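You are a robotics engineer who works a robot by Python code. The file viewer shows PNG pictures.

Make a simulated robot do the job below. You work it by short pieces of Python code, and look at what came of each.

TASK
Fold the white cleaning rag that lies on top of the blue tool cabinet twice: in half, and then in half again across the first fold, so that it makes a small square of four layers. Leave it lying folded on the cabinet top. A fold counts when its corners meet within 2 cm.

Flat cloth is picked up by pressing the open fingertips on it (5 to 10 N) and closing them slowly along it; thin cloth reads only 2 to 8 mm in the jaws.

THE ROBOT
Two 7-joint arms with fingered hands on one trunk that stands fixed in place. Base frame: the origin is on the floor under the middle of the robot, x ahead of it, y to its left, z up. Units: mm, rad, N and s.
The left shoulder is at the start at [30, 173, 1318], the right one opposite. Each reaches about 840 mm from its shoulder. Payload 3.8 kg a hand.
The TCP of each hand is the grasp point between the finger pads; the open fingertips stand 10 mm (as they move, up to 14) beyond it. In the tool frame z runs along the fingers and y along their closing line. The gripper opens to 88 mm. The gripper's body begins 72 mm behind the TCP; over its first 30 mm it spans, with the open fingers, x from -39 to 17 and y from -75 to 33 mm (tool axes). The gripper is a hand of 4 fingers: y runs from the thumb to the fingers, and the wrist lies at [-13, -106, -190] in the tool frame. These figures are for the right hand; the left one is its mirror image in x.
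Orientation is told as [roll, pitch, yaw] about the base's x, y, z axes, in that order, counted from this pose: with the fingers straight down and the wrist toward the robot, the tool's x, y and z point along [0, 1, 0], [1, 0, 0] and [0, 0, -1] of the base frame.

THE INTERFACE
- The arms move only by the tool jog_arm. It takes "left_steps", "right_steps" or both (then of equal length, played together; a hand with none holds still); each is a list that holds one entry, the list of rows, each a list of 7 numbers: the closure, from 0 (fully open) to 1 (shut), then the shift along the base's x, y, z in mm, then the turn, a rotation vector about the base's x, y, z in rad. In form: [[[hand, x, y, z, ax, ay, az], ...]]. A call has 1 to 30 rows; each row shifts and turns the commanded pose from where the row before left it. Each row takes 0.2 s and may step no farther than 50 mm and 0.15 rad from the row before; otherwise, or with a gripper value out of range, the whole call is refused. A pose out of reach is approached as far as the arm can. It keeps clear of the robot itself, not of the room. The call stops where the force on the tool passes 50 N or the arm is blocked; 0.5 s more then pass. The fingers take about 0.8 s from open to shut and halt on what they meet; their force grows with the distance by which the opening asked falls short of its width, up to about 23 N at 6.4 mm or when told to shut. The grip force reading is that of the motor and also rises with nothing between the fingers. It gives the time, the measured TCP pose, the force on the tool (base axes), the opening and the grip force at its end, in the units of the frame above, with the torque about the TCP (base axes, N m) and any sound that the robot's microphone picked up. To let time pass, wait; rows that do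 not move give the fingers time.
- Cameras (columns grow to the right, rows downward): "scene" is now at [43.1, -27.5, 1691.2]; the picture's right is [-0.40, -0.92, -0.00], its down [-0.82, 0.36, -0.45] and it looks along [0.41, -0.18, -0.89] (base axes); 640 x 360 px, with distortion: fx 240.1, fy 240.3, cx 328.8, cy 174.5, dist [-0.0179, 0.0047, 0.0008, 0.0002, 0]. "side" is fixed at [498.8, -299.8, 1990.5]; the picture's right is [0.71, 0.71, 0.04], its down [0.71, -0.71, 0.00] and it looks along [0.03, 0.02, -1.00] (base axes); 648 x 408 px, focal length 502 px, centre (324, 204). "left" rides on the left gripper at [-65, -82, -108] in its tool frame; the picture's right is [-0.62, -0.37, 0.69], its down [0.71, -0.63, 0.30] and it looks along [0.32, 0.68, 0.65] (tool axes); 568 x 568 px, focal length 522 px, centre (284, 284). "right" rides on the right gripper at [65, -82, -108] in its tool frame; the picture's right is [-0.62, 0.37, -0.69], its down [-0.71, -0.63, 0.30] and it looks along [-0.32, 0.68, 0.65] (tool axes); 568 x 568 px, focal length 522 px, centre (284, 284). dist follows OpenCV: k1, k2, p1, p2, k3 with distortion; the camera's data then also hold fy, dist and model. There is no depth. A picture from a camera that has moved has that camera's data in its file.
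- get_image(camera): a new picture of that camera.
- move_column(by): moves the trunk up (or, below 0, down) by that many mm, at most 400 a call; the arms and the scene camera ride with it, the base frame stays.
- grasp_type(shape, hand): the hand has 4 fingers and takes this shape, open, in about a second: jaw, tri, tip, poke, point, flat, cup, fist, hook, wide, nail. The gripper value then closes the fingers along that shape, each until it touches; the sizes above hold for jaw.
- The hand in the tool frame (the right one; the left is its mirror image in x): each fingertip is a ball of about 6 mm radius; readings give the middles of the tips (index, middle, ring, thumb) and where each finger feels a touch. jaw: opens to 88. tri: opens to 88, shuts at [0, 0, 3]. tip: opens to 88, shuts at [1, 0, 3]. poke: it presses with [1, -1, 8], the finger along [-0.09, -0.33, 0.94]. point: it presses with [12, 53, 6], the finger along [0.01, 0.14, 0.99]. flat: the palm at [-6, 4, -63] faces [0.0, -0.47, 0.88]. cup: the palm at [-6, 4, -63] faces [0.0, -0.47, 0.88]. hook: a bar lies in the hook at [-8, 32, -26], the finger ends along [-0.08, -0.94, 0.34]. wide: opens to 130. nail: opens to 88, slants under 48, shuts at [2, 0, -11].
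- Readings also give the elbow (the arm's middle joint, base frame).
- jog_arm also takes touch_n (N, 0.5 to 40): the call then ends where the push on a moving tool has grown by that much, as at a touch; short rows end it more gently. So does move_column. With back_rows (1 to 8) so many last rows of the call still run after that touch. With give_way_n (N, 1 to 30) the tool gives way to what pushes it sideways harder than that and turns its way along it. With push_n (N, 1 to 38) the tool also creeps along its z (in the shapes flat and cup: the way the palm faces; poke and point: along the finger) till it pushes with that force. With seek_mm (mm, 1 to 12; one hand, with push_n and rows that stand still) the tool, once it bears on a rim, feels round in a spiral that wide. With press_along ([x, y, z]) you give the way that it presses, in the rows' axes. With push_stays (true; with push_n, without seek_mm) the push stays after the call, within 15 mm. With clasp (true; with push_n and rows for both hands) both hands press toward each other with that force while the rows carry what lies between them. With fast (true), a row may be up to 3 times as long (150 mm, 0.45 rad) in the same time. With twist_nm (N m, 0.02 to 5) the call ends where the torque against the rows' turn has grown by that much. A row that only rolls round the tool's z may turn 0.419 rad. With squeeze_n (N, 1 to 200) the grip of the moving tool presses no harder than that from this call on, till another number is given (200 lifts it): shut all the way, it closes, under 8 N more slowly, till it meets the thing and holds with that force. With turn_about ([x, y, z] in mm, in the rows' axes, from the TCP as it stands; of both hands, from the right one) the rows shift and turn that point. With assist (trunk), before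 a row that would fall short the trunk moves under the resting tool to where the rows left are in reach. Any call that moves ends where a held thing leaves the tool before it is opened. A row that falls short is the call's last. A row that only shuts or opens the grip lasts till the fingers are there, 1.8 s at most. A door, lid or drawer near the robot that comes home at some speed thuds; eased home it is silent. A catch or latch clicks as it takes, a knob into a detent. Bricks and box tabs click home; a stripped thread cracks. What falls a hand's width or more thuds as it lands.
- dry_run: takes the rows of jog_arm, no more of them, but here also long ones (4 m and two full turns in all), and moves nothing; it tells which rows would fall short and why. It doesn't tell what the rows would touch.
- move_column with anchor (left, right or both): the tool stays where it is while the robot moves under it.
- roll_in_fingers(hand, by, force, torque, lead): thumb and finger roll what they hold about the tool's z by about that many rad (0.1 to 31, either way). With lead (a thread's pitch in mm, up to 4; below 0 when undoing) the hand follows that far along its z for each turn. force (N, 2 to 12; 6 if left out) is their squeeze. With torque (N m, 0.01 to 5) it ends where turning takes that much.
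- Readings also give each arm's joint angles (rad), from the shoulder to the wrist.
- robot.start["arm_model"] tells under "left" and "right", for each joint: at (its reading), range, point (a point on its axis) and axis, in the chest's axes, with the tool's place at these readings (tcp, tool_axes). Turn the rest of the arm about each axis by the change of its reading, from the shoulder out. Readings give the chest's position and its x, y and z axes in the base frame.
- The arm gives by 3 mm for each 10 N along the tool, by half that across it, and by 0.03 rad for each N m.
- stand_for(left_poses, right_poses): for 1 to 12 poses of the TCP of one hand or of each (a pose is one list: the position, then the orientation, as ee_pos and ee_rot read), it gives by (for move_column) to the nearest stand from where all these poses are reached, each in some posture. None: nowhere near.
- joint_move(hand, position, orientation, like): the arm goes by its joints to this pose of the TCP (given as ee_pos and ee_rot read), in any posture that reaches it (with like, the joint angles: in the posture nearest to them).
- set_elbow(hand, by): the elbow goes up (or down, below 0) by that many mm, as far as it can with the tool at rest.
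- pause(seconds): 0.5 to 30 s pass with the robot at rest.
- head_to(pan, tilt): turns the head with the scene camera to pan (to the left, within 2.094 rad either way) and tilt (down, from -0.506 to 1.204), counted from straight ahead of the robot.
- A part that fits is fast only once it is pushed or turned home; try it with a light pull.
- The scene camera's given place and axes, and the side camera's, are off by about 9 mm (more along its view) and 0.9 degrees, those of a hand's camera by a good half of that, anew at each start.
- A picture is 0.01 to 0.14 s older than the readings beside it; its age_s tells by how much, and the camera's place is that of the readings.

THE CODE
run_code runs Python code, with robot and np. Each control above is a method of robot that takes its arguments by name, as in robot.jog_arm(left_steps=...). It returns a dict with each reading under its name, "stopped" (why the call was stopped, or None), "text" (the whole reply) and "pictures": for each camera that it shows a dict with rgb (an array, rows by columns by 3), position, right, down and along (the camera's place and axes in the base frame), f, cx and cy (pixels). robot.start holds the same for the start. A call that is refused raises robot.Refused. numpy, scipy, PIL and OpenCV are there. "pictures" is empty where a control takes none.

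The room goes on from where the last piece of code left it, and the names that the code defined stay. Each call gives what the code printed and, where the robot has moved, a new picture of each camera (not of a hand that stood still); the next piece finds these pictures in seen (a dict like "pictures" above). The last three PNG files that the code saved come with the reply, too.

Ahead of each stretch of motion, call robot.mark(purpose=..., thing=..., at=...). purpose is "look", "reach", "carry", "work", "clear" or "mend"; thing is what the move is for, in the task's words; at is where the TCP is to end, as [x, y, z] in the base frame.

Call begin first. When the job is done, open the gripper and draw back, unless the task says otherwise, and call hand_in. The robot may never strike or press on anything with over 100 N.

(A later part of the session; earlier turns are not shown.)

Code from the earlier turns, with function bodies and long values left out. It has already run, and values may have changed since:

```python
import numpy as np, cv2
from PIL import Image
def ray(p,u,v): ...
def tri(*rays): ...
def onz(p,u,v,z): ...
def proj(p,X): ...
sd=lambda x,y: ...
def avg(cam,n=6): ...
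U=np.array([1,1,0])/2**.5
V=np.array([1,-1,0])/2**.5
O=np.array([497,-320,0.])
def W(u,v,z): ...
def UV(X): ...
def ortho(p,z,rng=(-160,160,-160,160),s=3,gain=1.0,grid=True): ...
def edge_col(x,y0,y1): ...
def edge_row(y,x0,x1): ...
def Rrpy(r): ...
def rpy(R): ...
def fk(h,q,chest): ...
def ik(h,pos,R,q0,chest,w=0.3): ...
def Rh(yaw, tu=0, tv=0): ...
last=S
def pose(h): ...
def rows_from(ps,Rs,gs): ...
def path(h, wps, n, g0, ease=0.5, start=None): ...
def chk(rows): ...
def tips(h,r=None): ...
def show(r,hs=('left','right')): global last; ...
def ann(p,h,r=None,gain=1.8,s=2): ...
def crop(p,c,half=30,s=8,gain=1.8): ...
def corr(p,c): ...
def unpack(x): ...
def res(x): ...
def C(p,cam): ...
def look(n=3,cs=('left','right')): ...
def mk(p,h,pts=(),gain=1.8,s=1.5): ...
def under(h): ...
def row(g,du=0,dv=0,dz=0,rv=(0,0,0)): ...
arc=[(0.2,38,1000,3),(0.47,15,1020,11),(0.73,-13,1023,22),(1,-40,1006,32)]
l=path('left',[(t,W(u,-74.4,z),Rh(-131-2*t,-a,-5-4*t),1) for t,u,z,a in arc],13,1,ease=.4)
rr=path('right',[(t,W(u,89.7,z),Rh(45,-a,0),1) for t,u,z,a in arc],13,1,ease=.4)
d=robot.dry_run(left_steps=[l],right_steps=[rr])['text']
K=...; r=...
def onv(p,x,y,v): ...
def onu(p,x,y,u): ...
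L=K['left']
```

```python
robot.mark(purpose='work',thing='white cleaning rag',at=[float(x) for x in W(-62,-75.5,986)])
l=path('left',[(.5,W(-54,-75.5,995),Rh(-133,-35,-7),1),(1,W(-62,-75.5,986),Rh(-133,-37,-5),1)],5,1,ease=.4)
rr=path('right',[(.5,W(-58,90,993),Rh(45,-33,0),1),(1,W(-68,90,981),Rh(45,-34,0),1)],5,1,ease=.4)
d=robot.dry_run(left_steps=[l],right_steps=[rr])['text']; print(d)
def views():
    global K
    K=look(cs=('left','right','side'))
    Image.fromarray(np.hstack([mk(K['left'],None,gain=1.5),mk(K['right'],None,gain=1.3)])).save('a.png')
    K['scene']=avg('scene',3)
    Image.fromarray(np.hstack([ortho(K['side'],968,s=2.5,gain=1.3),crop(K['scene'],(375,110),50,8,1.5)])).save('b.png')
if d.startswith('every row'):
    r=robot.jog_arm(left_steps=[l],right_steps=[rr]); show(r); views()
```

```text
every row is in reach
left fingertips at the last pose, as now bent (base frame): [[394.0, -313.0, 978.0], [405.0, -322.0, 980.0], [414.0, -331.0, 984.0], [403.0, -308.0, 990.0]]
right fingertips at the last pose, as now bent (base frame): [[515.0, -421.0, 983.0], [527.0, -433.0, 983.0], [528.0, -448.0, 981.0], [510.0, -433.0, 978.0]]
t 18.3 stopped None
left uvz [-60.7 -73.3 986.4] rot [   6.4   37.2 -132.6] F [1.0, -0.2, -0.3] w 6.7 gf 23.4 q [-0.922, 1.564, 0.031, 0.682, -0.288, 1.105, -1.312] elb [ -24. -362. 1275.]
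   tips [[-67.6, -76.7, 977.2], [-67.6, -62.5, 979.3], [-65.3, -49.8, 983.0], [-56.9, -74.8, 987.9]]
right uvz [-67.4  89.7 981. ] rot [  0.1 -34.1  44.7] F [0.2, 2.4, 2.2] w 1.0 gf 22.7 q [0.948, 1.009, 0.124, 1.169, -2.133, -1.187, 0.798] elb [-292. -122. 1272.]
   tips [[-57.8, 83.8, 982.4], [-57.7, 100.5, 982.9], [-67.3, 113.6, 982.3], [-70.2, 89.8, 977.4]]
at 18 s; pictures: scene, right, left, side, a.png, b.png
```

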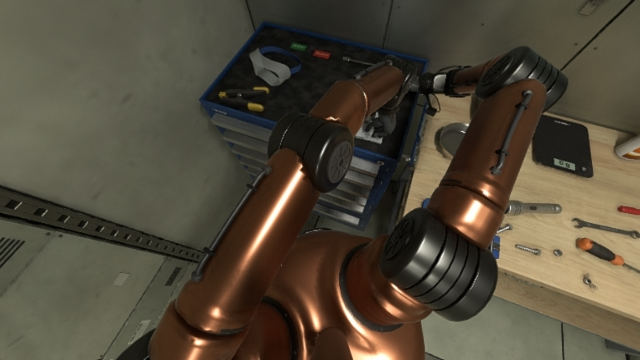

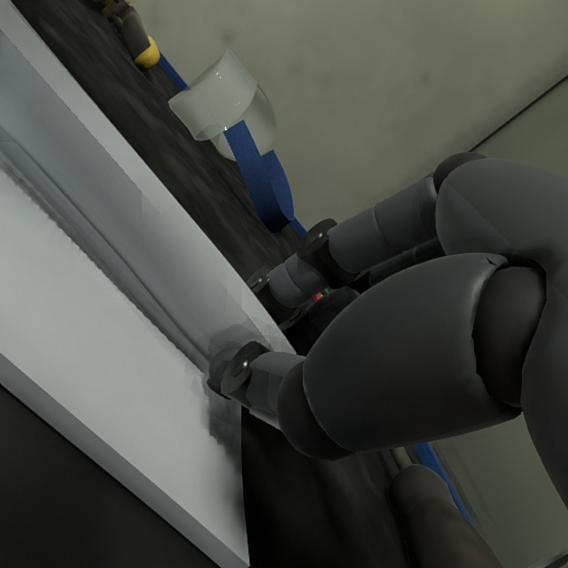

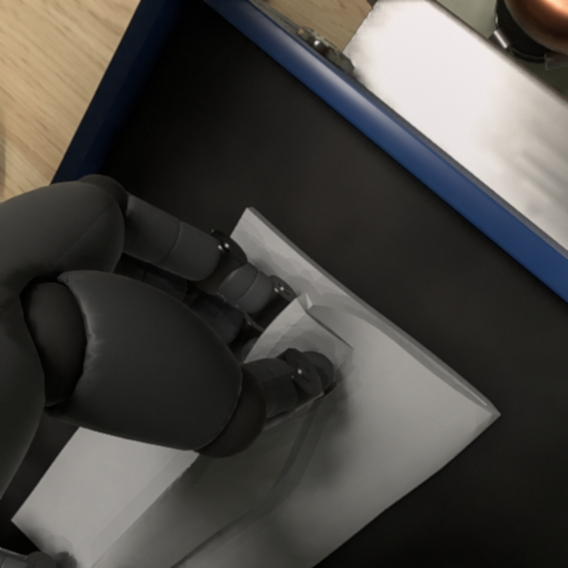

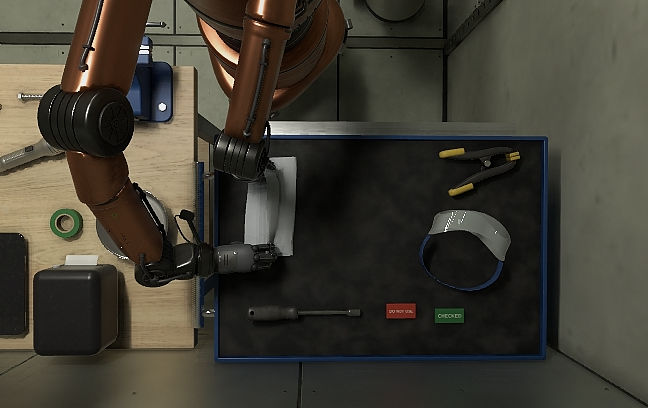

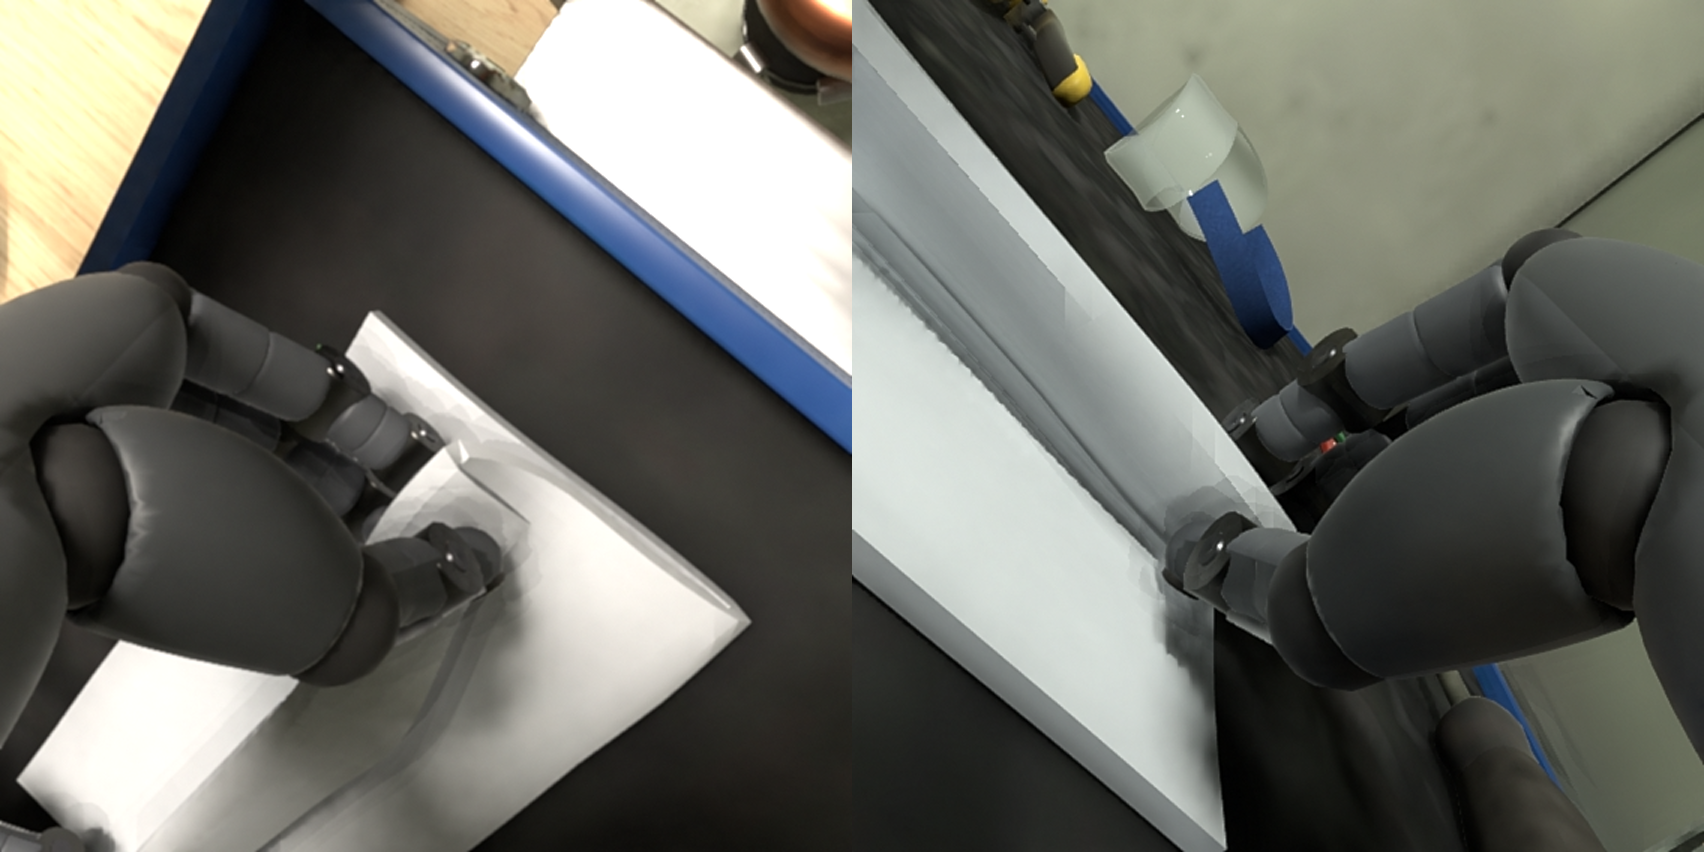

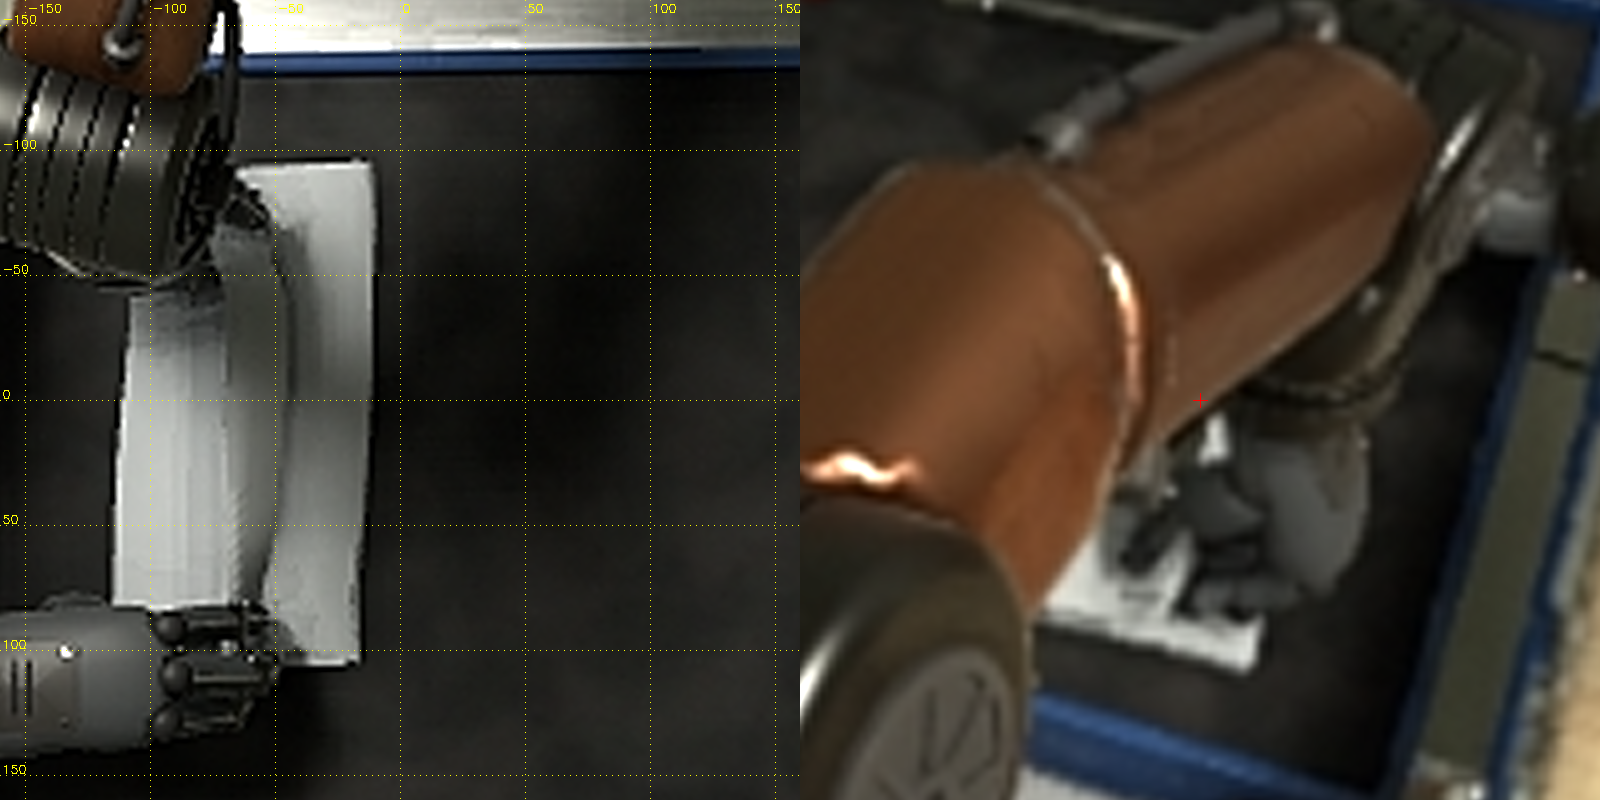

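```python
robot.mark(purpose='clear',thing='white cleaning rag',at=[float(x) for x in W(-42,-74,1000)])
def open_rows(h,sgn,gs,steps):
    y=pose(h)[1][:,1]*sgn
    return [[g]+[float(x) for x in y*s]+[0,0,0] for g,s in zip(gs,steps)]
gs=[.88,.77,.66,.55,.43]
l=open_rows('left',-1,gs,[3.5,4.8,4.8,4.8,5.2]); rr=open_rows('right',1,gs,[4.5,4.8,4.8,4.8,5.2])
r=robot.jog_arm(left_steps=[l],right_steps=[rr]); show(r); views()
```

```text
t 19.8 stopped None
left uvz [ -41.8  -75.3 1000.6] rot [   6.4   37.2 -132.6] F [-0.1, -0.4, -0.1] w 48.5 gf 0.0 q [-0.894, 1.504, 0.028, 0.749, -0.291, 1.093, -1.333] elb [ -13. -366. 1294.]
   tips [[-64.7, -78.7, 978.7], [-65.0, -65.2, 980.1], [-67.6, -51.0, 983.6], [-15.6, -76.5, 1017.6]]
right uvz [-47.2  92.5 994.3] rot [  0.1 -34.   44.8] F [0.1, -0.7, 0.1] w 47.2 gf 0.1 q [0.909, 0.983, 0.129, 1.194, -2.117, -1.152, 0.817] elb [-282. -121. 1283.]
   tips [[-19.3, 87.5, 1008.5], [-19.9, 101.4, 1010.0], [-21.7, 115.9, 1011.6], [-71.4, 92.5, 975.2]]
at 20 s; pictures: scene, right, left, side, a.png, b.png
```

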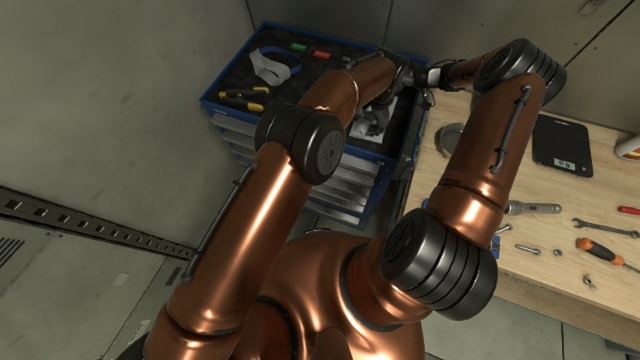

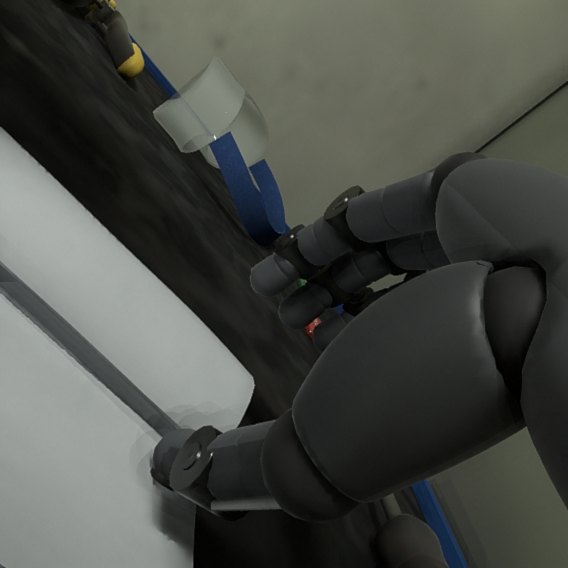

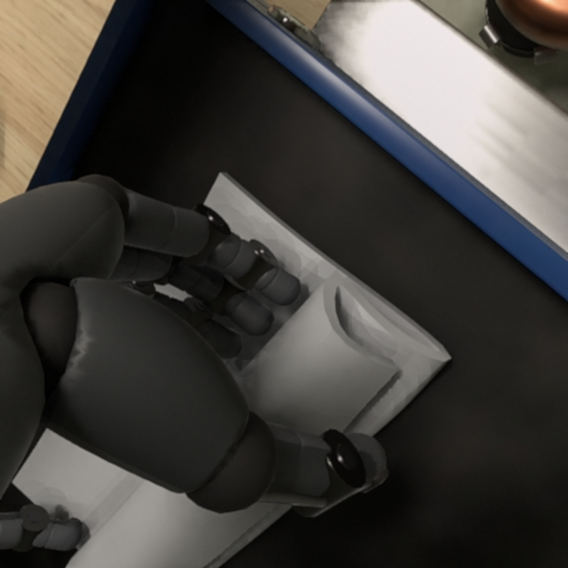

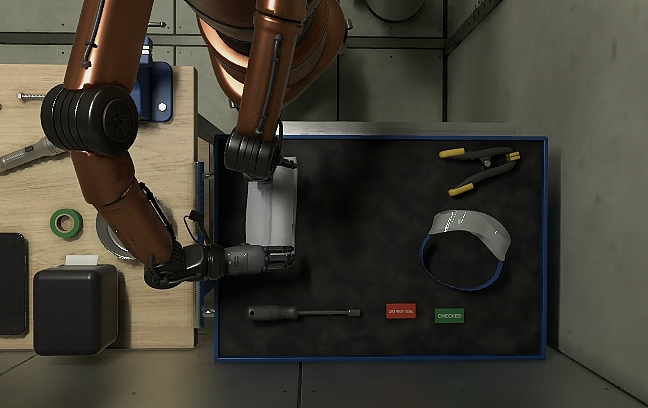

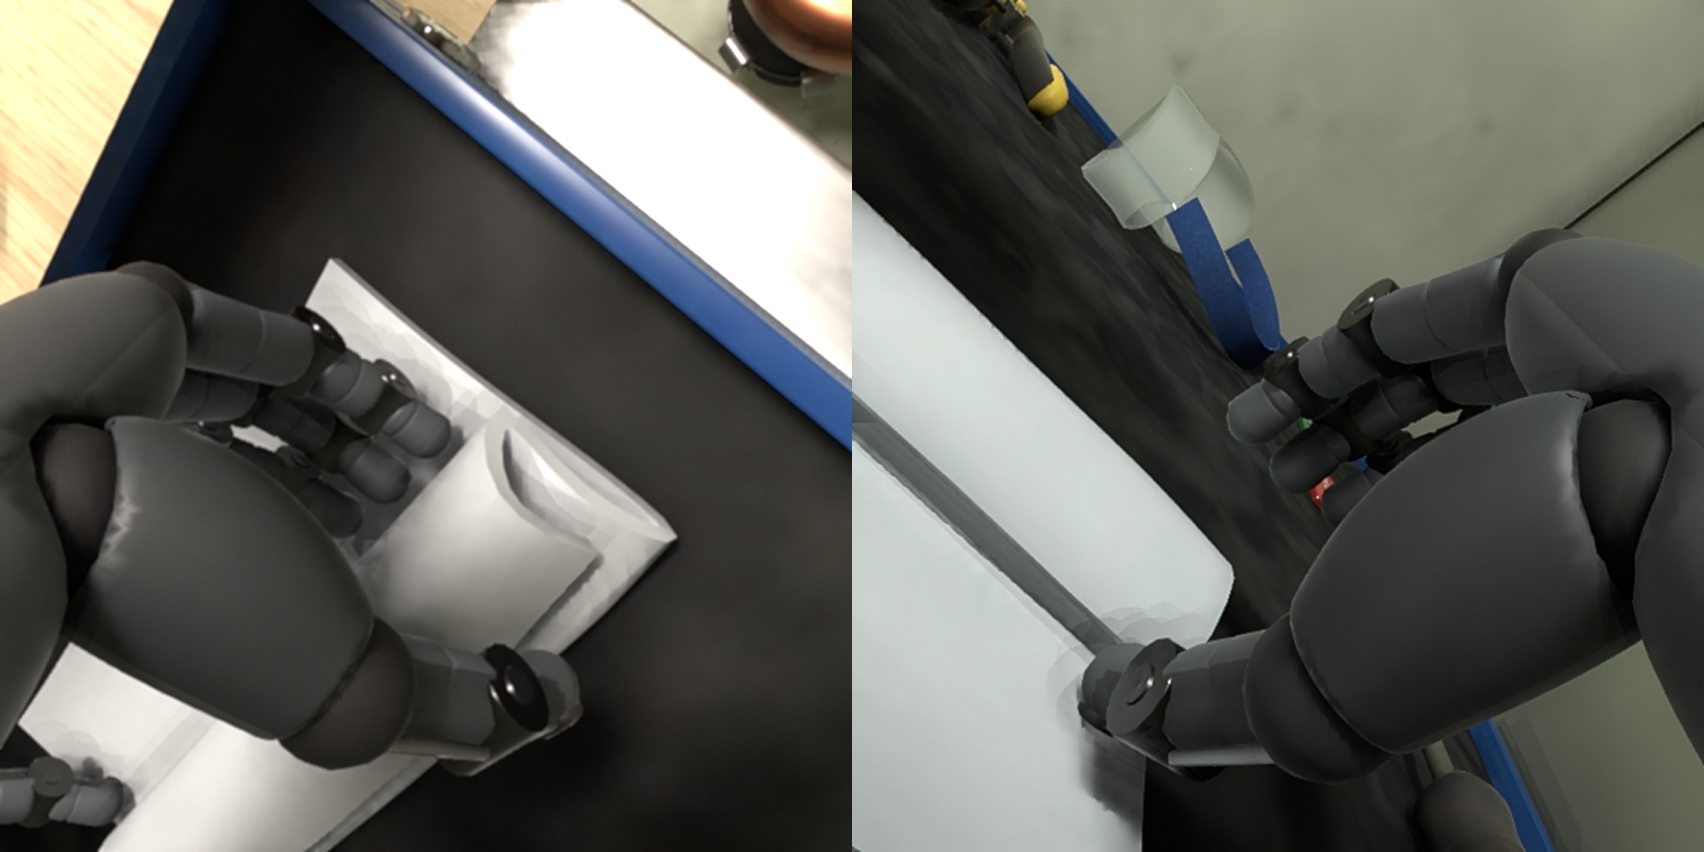

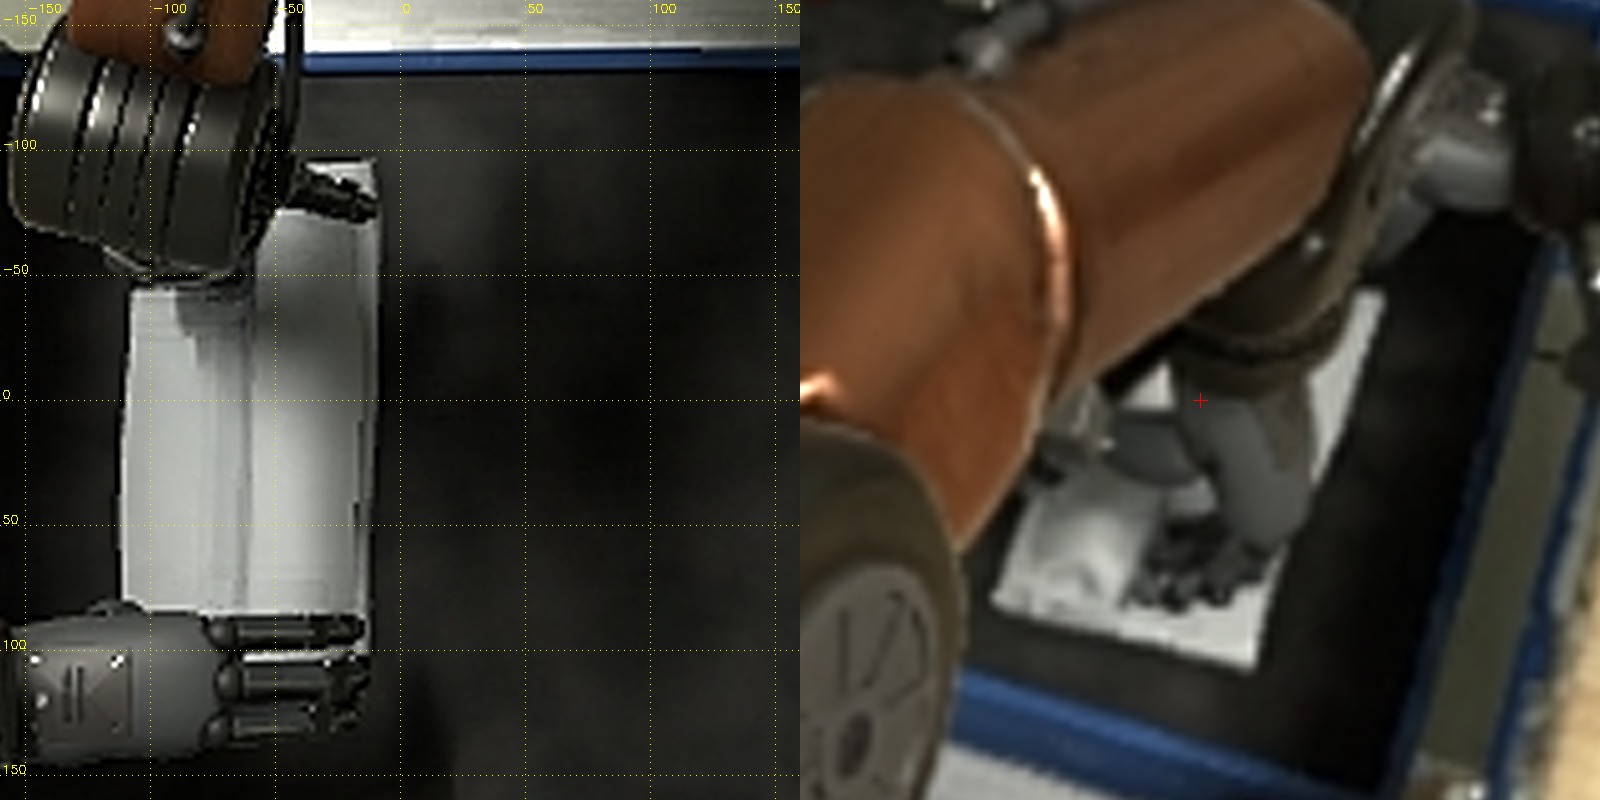

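```python
K=look(6,cs=('left','right','side')); K['scene']=avg('scene',6)
L=K['left']
Image.fromarray(crop(L,(375,340),90,6,1.7)).save('a.png')
Image.fromarray(ortho(K['side'],975,rng=(-130,20,-120,130),s=5,gain=1.4)).save('b.png')
Image.fromarray(crop(K['right'],(150,330),150,3,1.4)).save('c.png')
print('A',UV(onz(L,221,173,968)),'D',UV(onz(L,13,483,968)),'crease',UV(onz(L,450,358,968)))
for nm,px in [('hinge',(335,281)),('apex',(336,325)),('flap end',(398,370)),('mid',(400,335))]:
    print(nm,[onv(L,*px,v).round(0).tolist() for v in (-86,-89,-92,-95)])
```

```text
A [-109.36081403  -89.96604848  968.        ] D [-112.6123178   109.14736673  968.        ] crease [-10.06966402 -94.92177047 968.        ]
hinge [[-55.0, -86.0, 962.0], [-54.0, -89.0, 970.0], [-53.0, -92.0, 978.0], [-52.0, -95.0, 986.0]]
apex [[-43.0, -86.0, 989.0], [-43.0, -89.0, 996.0], [-43.0, -92.0, 1003.0], [-43.0, -95.0, 1010.0]]
flap end [[-21.0, -86.0, 983.0], [-21.0, -89.0, 990.0], [-22.0, -92.0, 997.0], [-23.0, -95.0, 1004.0]]
mid [[-26.0, -86.0, 958.0], [-26.0, -89.0, 967.0], [-27.0, -92.0, 975.0], [-27.0, -95.0, 983.0]]
at 20 s; pictures: a.png, b.png, c.png
```

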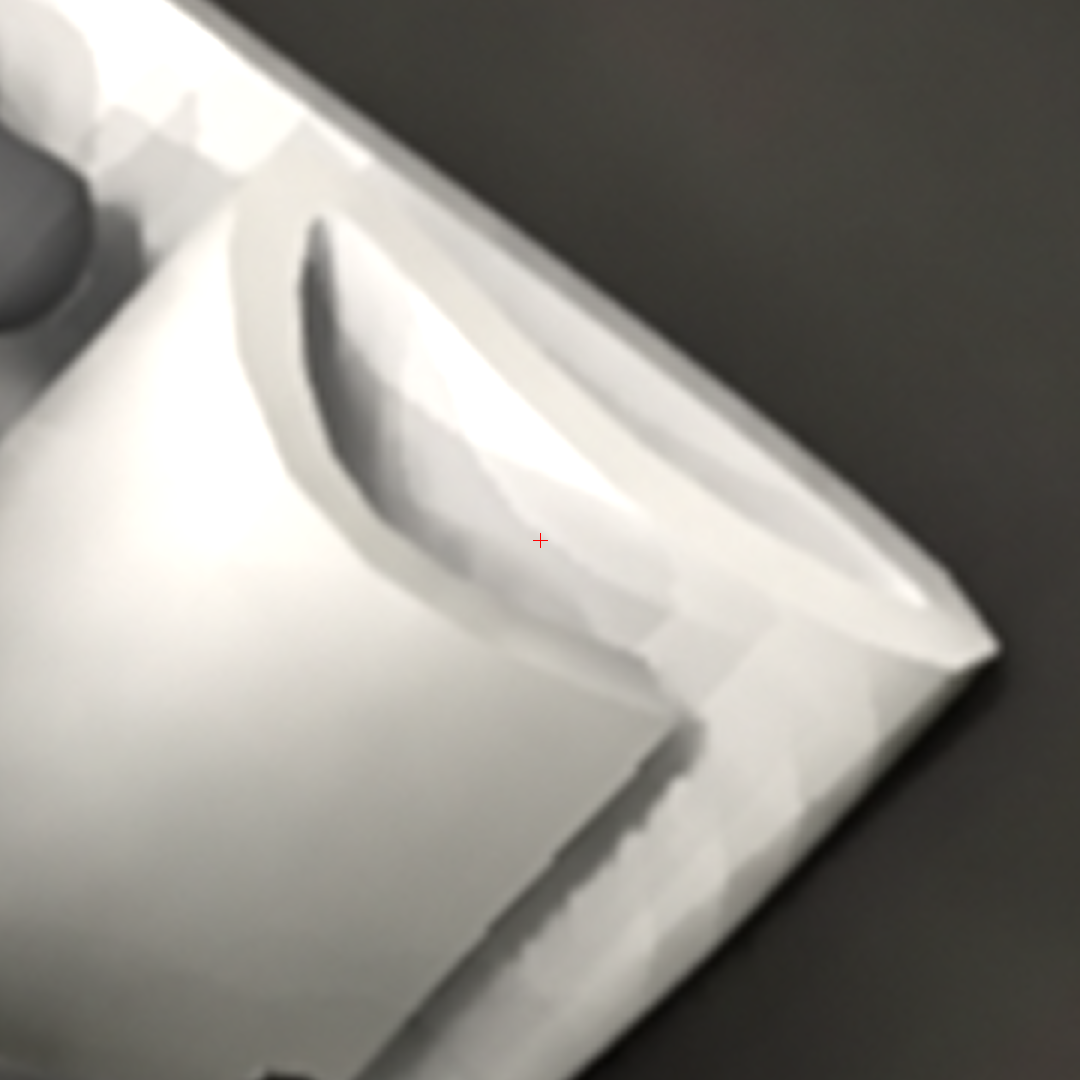

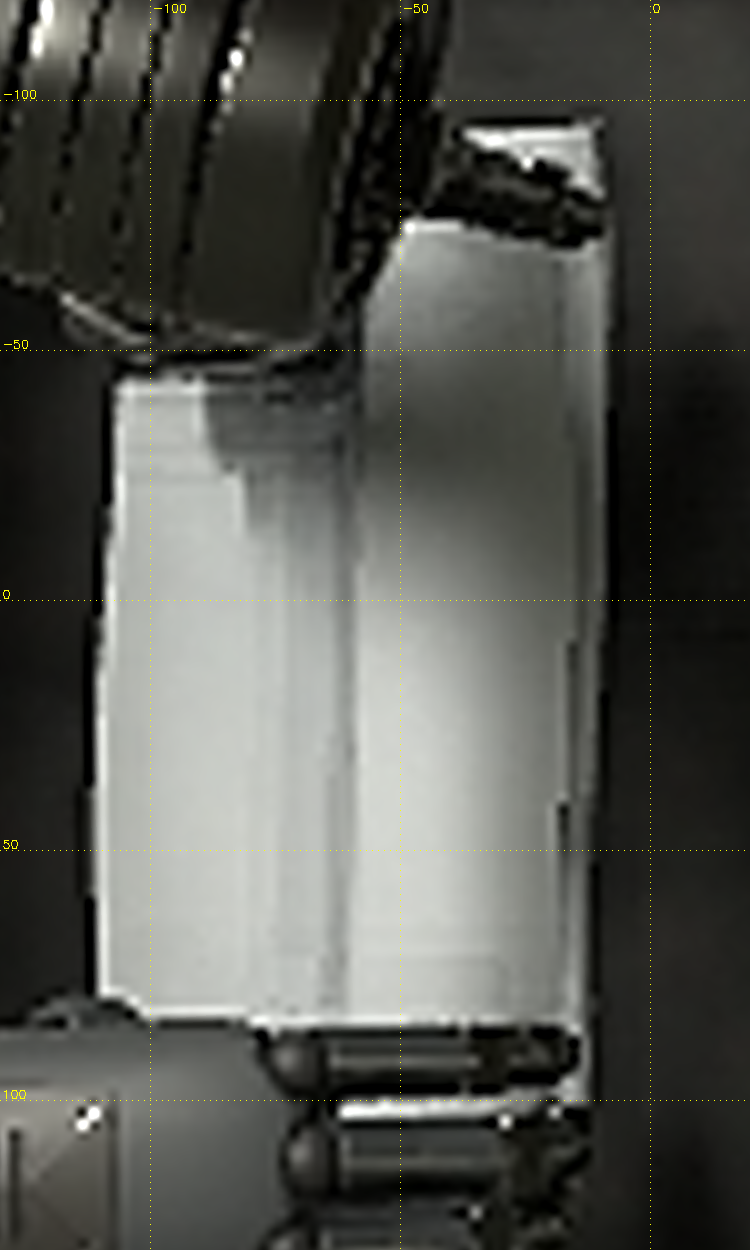

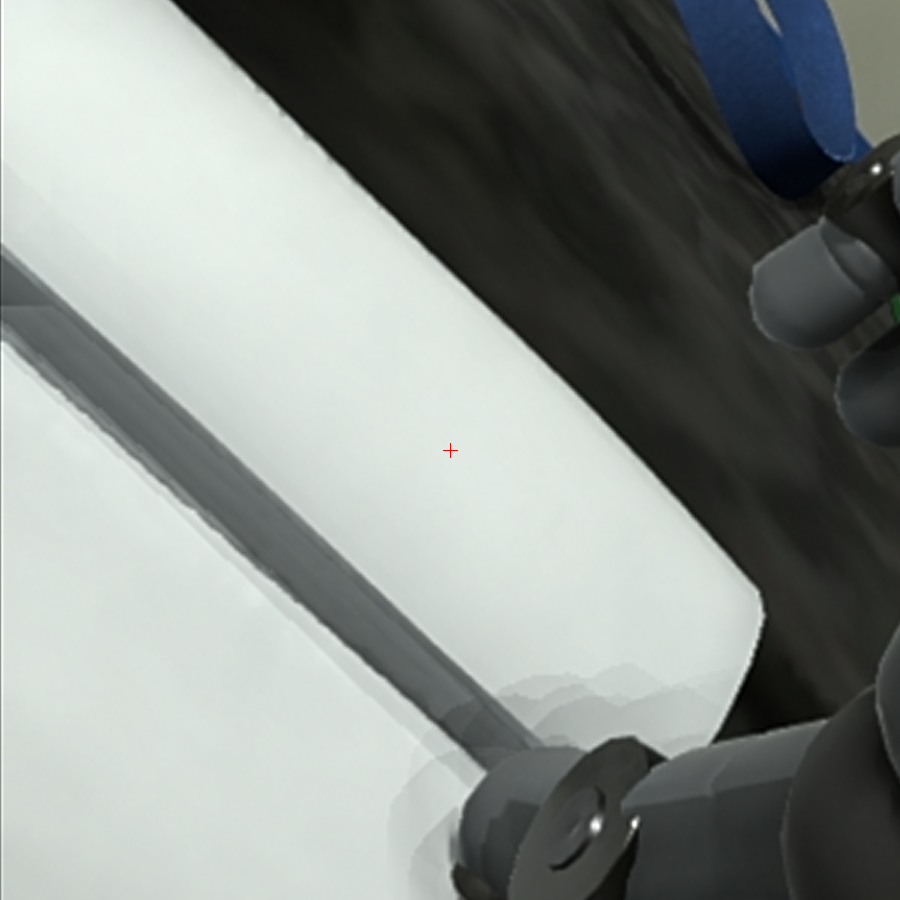

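```python
def tipT(h,which,g):
    w=88*(1-g); s=1 if h=='right' else -1
    if which=='thumb': return np.array([0,-(w/2+6.3),np.interp(g,[0,.5,1],[.8,2.3,3])])
    return np.array([5*s,w/2+6,np.interp(g,[0,.3,.55,1],[2,3.4,4,3])])
def wp(h,which,t,uvz,R,g): return (t,W(*uvz)-R@tipT(h,which,g),R,g)
robot.mark(purpose='mend',thing='white cleaning rag',at=[float(x) for x in W(-38,-72,985)])
l=path('left',[wp('left','thumb',.5,(-3,-74,1002),Rh(-133,-18,-6),.35),wp('left','thumb',1,(0,-72,982.5),Rh(-133,2,-6),.27)],6,.43,ease=.3)
rr=path('right',[wp('right','index',.5,(-6,86,999),Rh(45,-17,0),.35),wp('right','index',1,(-3,84,982),Rh(45,1,0),.27)],6,.43,ease=.3)
print(chk(l),chk(rr))
d=robot.dry_run(left_steps=[l],right_steps=[rr])['text']; print(d)
if d.startswith('every row'):
    r=robot.jog_arm(left_steps=[l],right_steps=[rr]); show(r); views()
```

```text
(np.float64(3.4), np.float64(0.134)) (np.float64(2.9), np.float64(0.12))
every row is in reach
left fingertips at the last pose, as now bent (base frame): [[395.0, -318.0, 984.0], [405.0, -327.0, 985.0], [415.0, -336.0, 990.0], [440.0, -275.0, 983.0]]
right fingertips at the last pose, as now bent (base frame): [[547.0, -386.0, 983.0], [557.0, -395.0, 983.0], [566.0, -405.0, 986.0], [506.0, -433.0, 985.0]]
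t 21.4 stopped None
left uvz [-39.7 -71.2 985.9] rot [   6.    -2.4 -133. ] F [-1.0, -0.8, -0.7] w 63.2 gf 0.1 q [-0.487, 1.538, 0.41, 0.766, -0.014, 1.058, -1.728] elb [ 101. -367. 1256.]
   tips [[-78.1, -74.6, 983.0], [-77.5, -59.8, 985.5], [-76.6, -46.8, 989.9], [-1.5, -71.9, 982.2]]
right uvz [-44.3  87.4 986.5] rot [ 0.2  0.7 44.7] F [-0.1, 0.6, 0.1] w 63.1 gf 0.0 q [0.508, 0.845, -0.216, 1.279, -2.442, -0.857, 1.23] elb [-201. -139. 1348.]
   tips [[-6.1, 82.1, 983.7], [-6.3, 97.8, 983.0], [-6.7, 110.2, 986.1], [-82.1, 87.5, 985.2]]
at 21 s; pictures: scene, right, left, side, a.png, b.png
```

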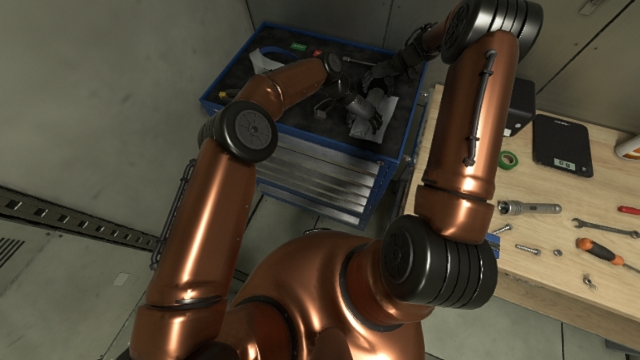

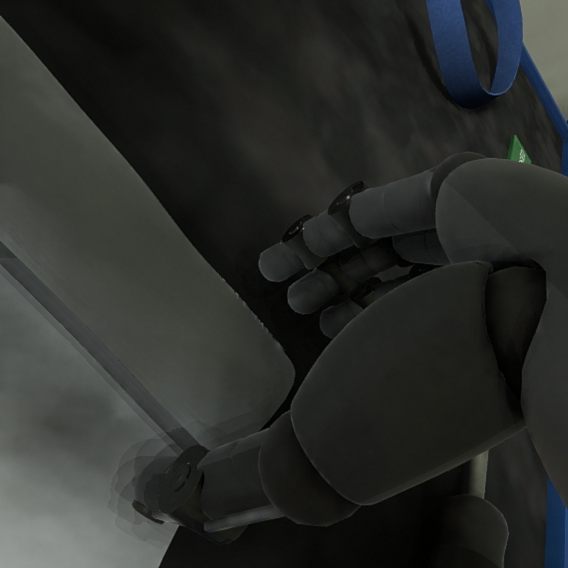

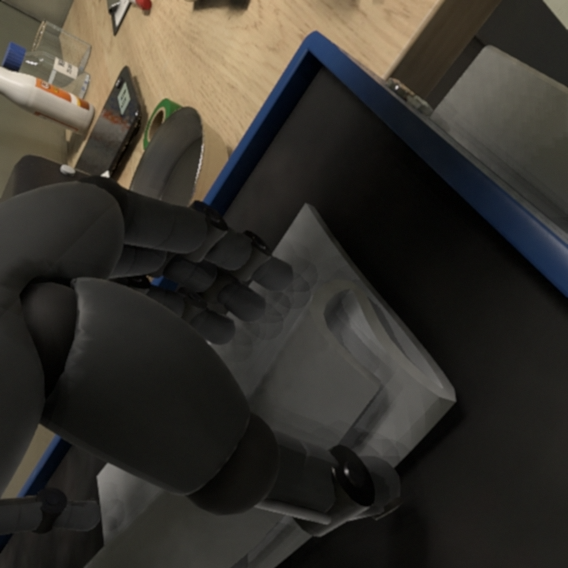

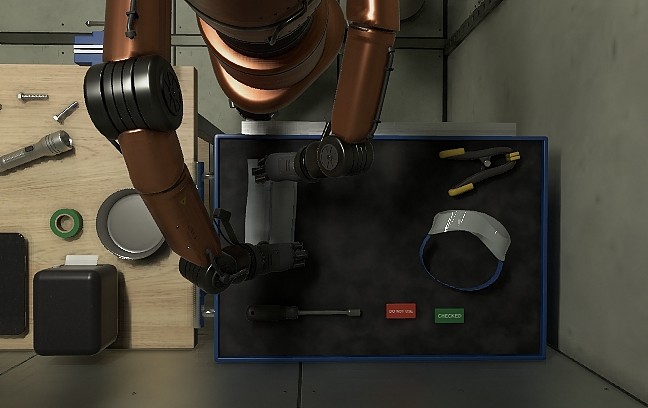

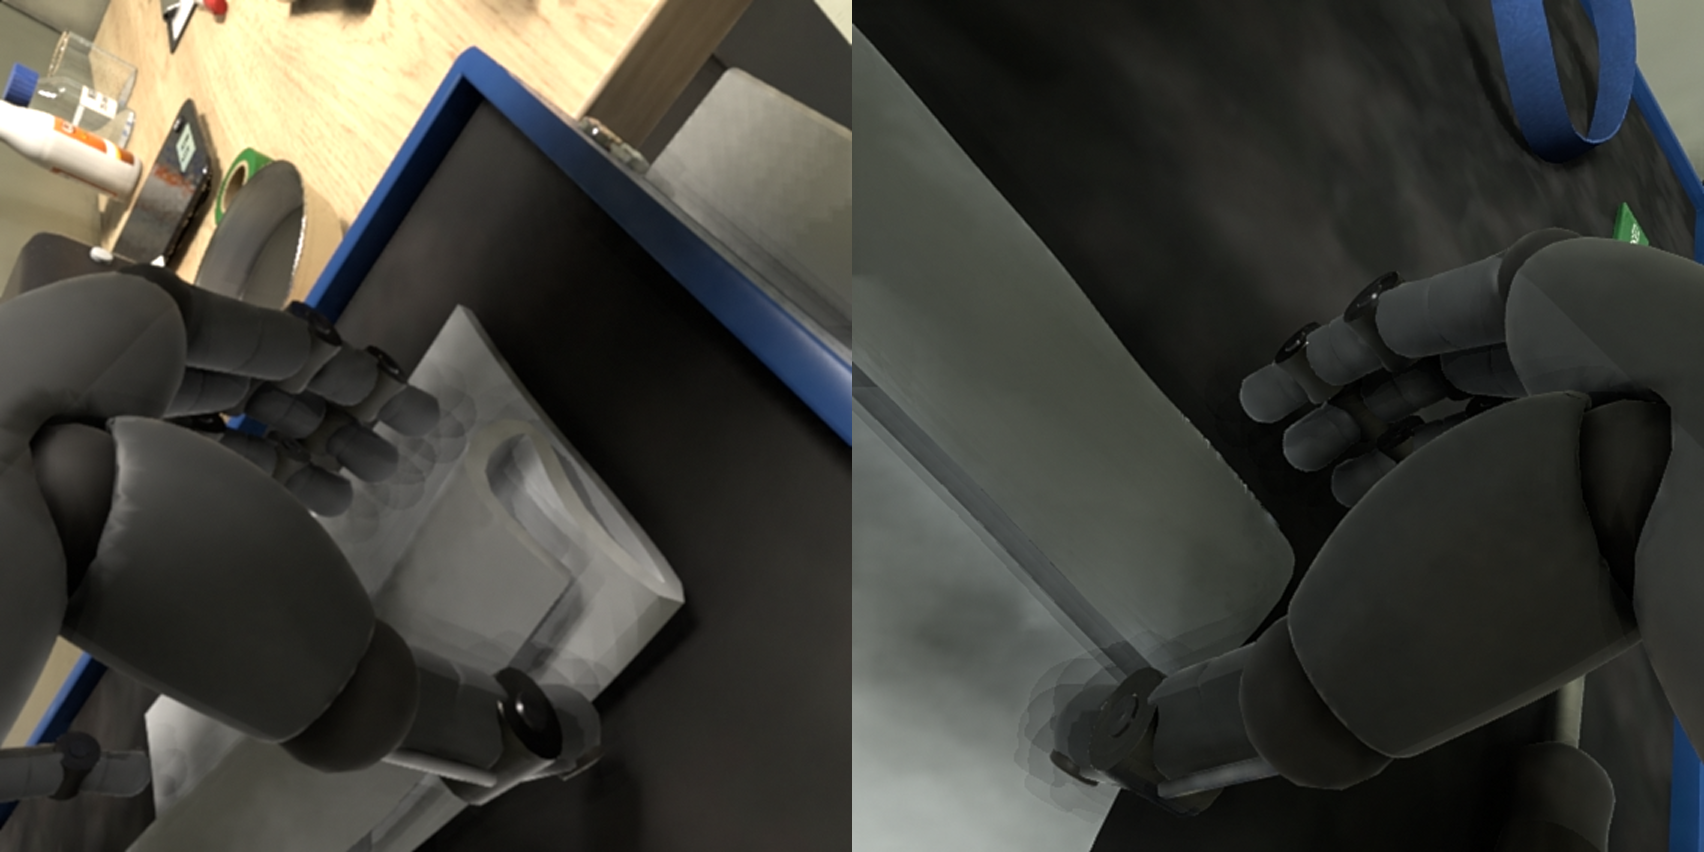

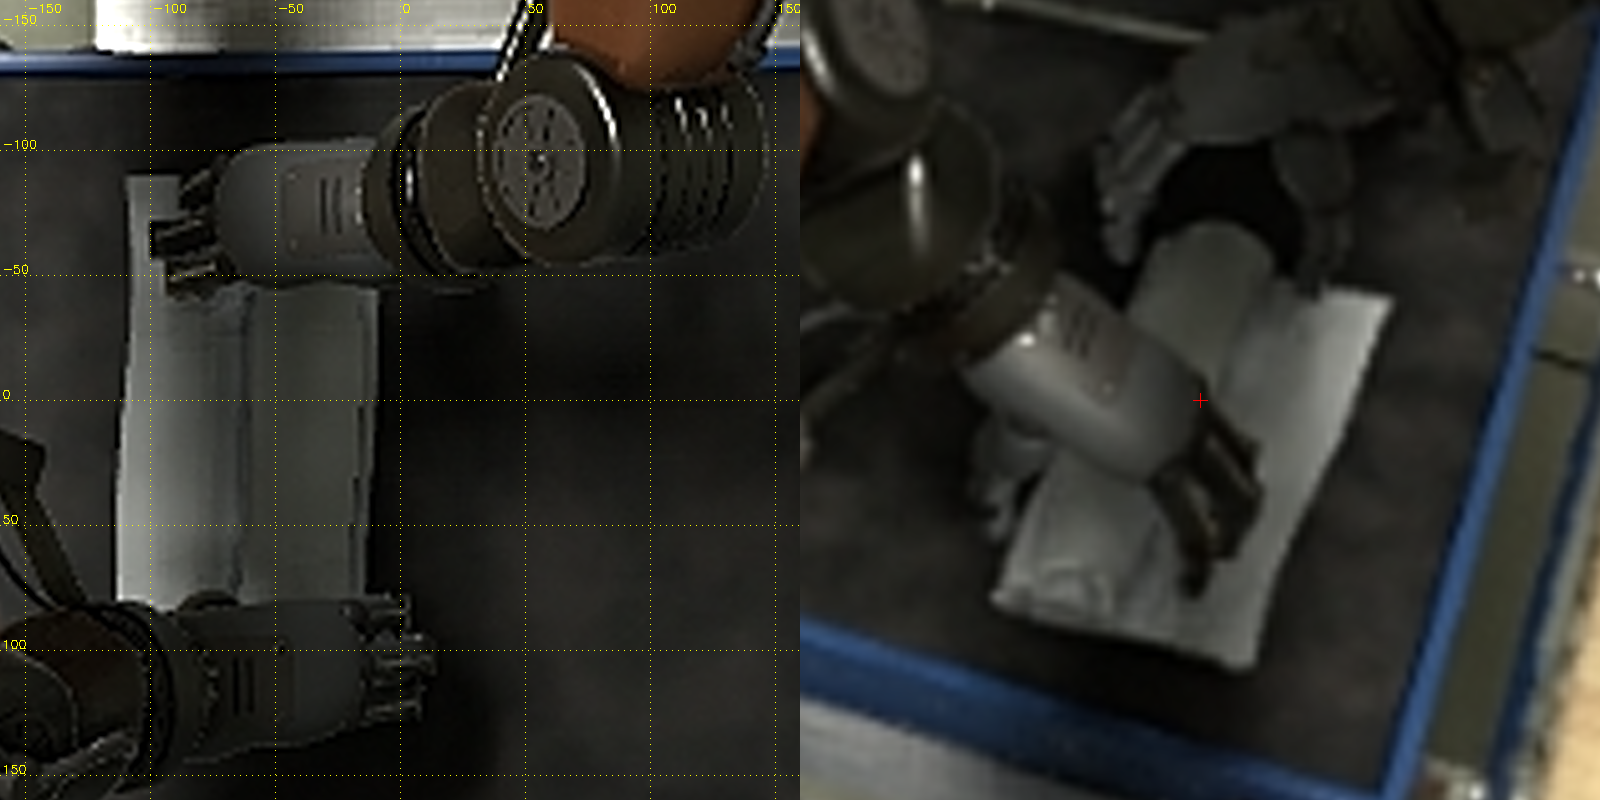

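```python
L3=L; L4=K['left']
Image.fromarray(crop(L4,(380,360),90,6,2.2)).save('a.png')
for nm,a,b in [('flap corner',(397.5,369),(380,385)),('A',(221,173),(306,205)),('crease',(450,358),(455,398))]:
    X,e=tri(ray(L3,*a),ray(L4,*b)); print(nm,UV(X),e)
```

```text
flap corner [-20.57680733 -85.20636713 980.3       ] [0.2, 0.2]
A [-110.02581515  -88.95403307  966.6       ] [0.5, 0.5]
crease [-10.25304833 -95.38870478 968.8       ] [0.2, 0.2]
at 21 s; pictures: a.png
```

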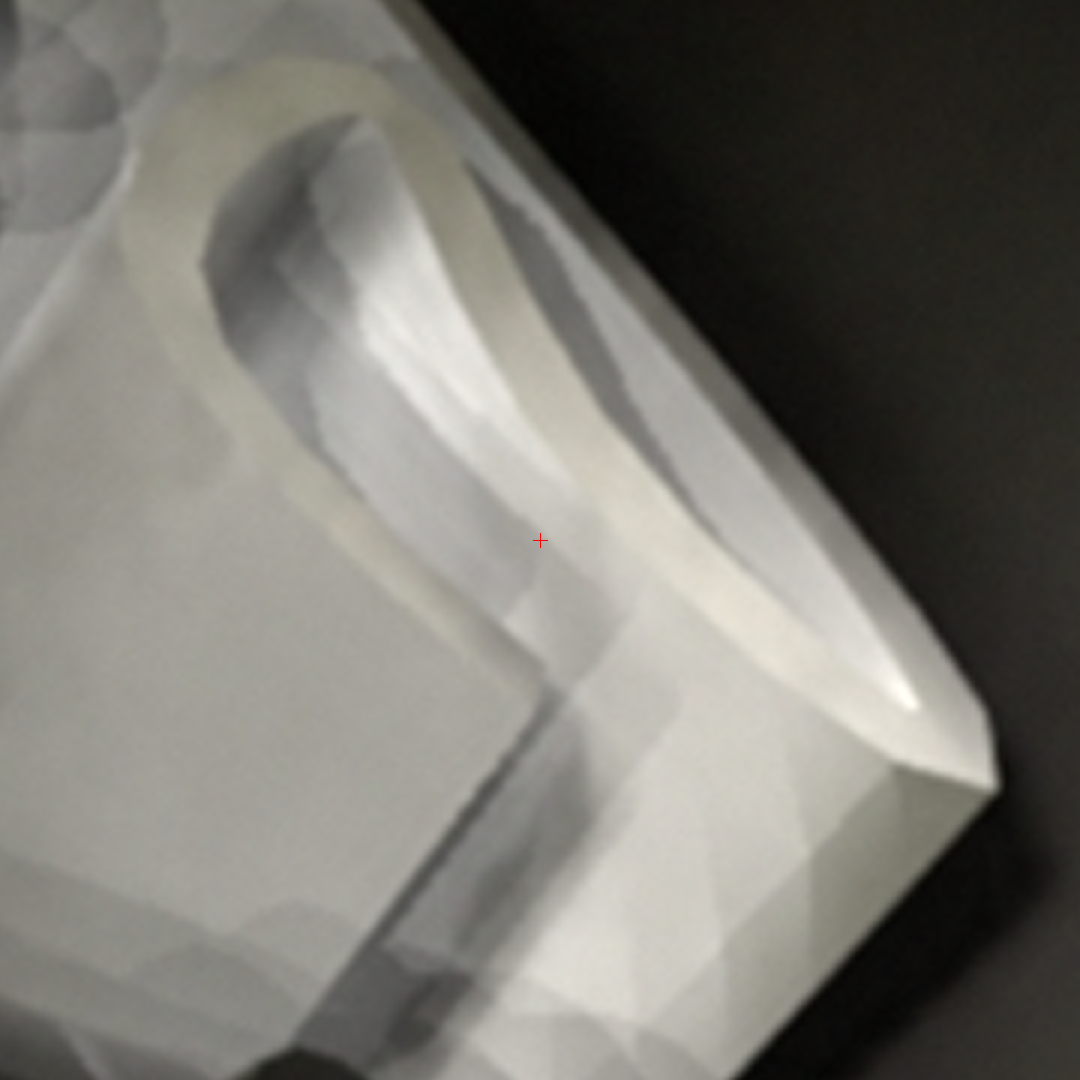

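```python
robot.mark(purpose='mend',thing='white cleaning rag',at=[float(x) for x in W(-112,-72,1025)])
sw=[(.1,-13,979.5),(.42,-42,979.5),(.55,-53,983),(.78,-67,998),(1,-76,1022)]
RLs=pose('left')[1]; RRs=pose('right')[1]
l=path('left',[wp('left','thumb',t,(u+1,-72,z),RLs,.27) for t,u,z in sw],14,.27,ease=.2)
rr=path('right',[wp('right','index',t,(u-3,82.5,z),RRs,.27) for t,u,z in sw],14,.27,ease=.2)
print(chk(l),chk(rr))
d=robot.dry_run(left_steps=[l],right_steps=[rr])['text']; print(d)
if d.startswith('every row'):
    r=robot.jog_arm(left_steps=[l],right_steps=[rr]); show(r); views()
```

```text
(np.float64(7.8), np.float64(0.0)) (np.float64(7.8), np.float64(0.0))
every row is in reach
left fingertips at the last pose, as now bent (base frame): [[338.0, -375.0, 1022.0], [349.0, -385.0, 1025.0], [358.0, -394.0, 1029.0], [393.0, -323.0, 1022.0]]
right fingertips at the last pose, as now bent (base frame): [[500.0, -432.0, 1022.0], [511.0, -443.0, 1022.0], [520.0, -452.0, 1025.0], [450.0, -489.0, 1024.0]]
t 24.7 stopped None
left uvz [-112.9  -70.2 1025. ] rot [   5.9   -2.3 -133. ] F [0.3, -0.4, 0.0] w 63.3 gf 0.0 q [-0.616, 1.485, 0.424, 0.819, -0.002, 1.004, -1.593] elb [  66. -368. 1283.]
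   tips [[-151.3, -73.6, 1022.1], [-150.7, -58.8, 1024.6], [-149.9, -45.7, 1028.9], [-74.7, -70.9, 1021.4]]
right uvz [-116.3   86.2 1025.6] rot [ 0.1  0.6 44.7] F [-0.3, -0.1, -0.6] w 63.1 gf 0.1 q [0.604, 0.714, -0.23, 1.328, -2.478, -0.974, 1.175] elb [-240. -151. 1379.]
   tips [[-78.1, 80.9, 1022.8], [-78.3, 96.6, 1022.2], [-78.7, 109.0, 1025.3], [-154.1, 86.3, 1024.2]]
at 25 s; pictures: scene, right, left, side, a.png, b.png
```

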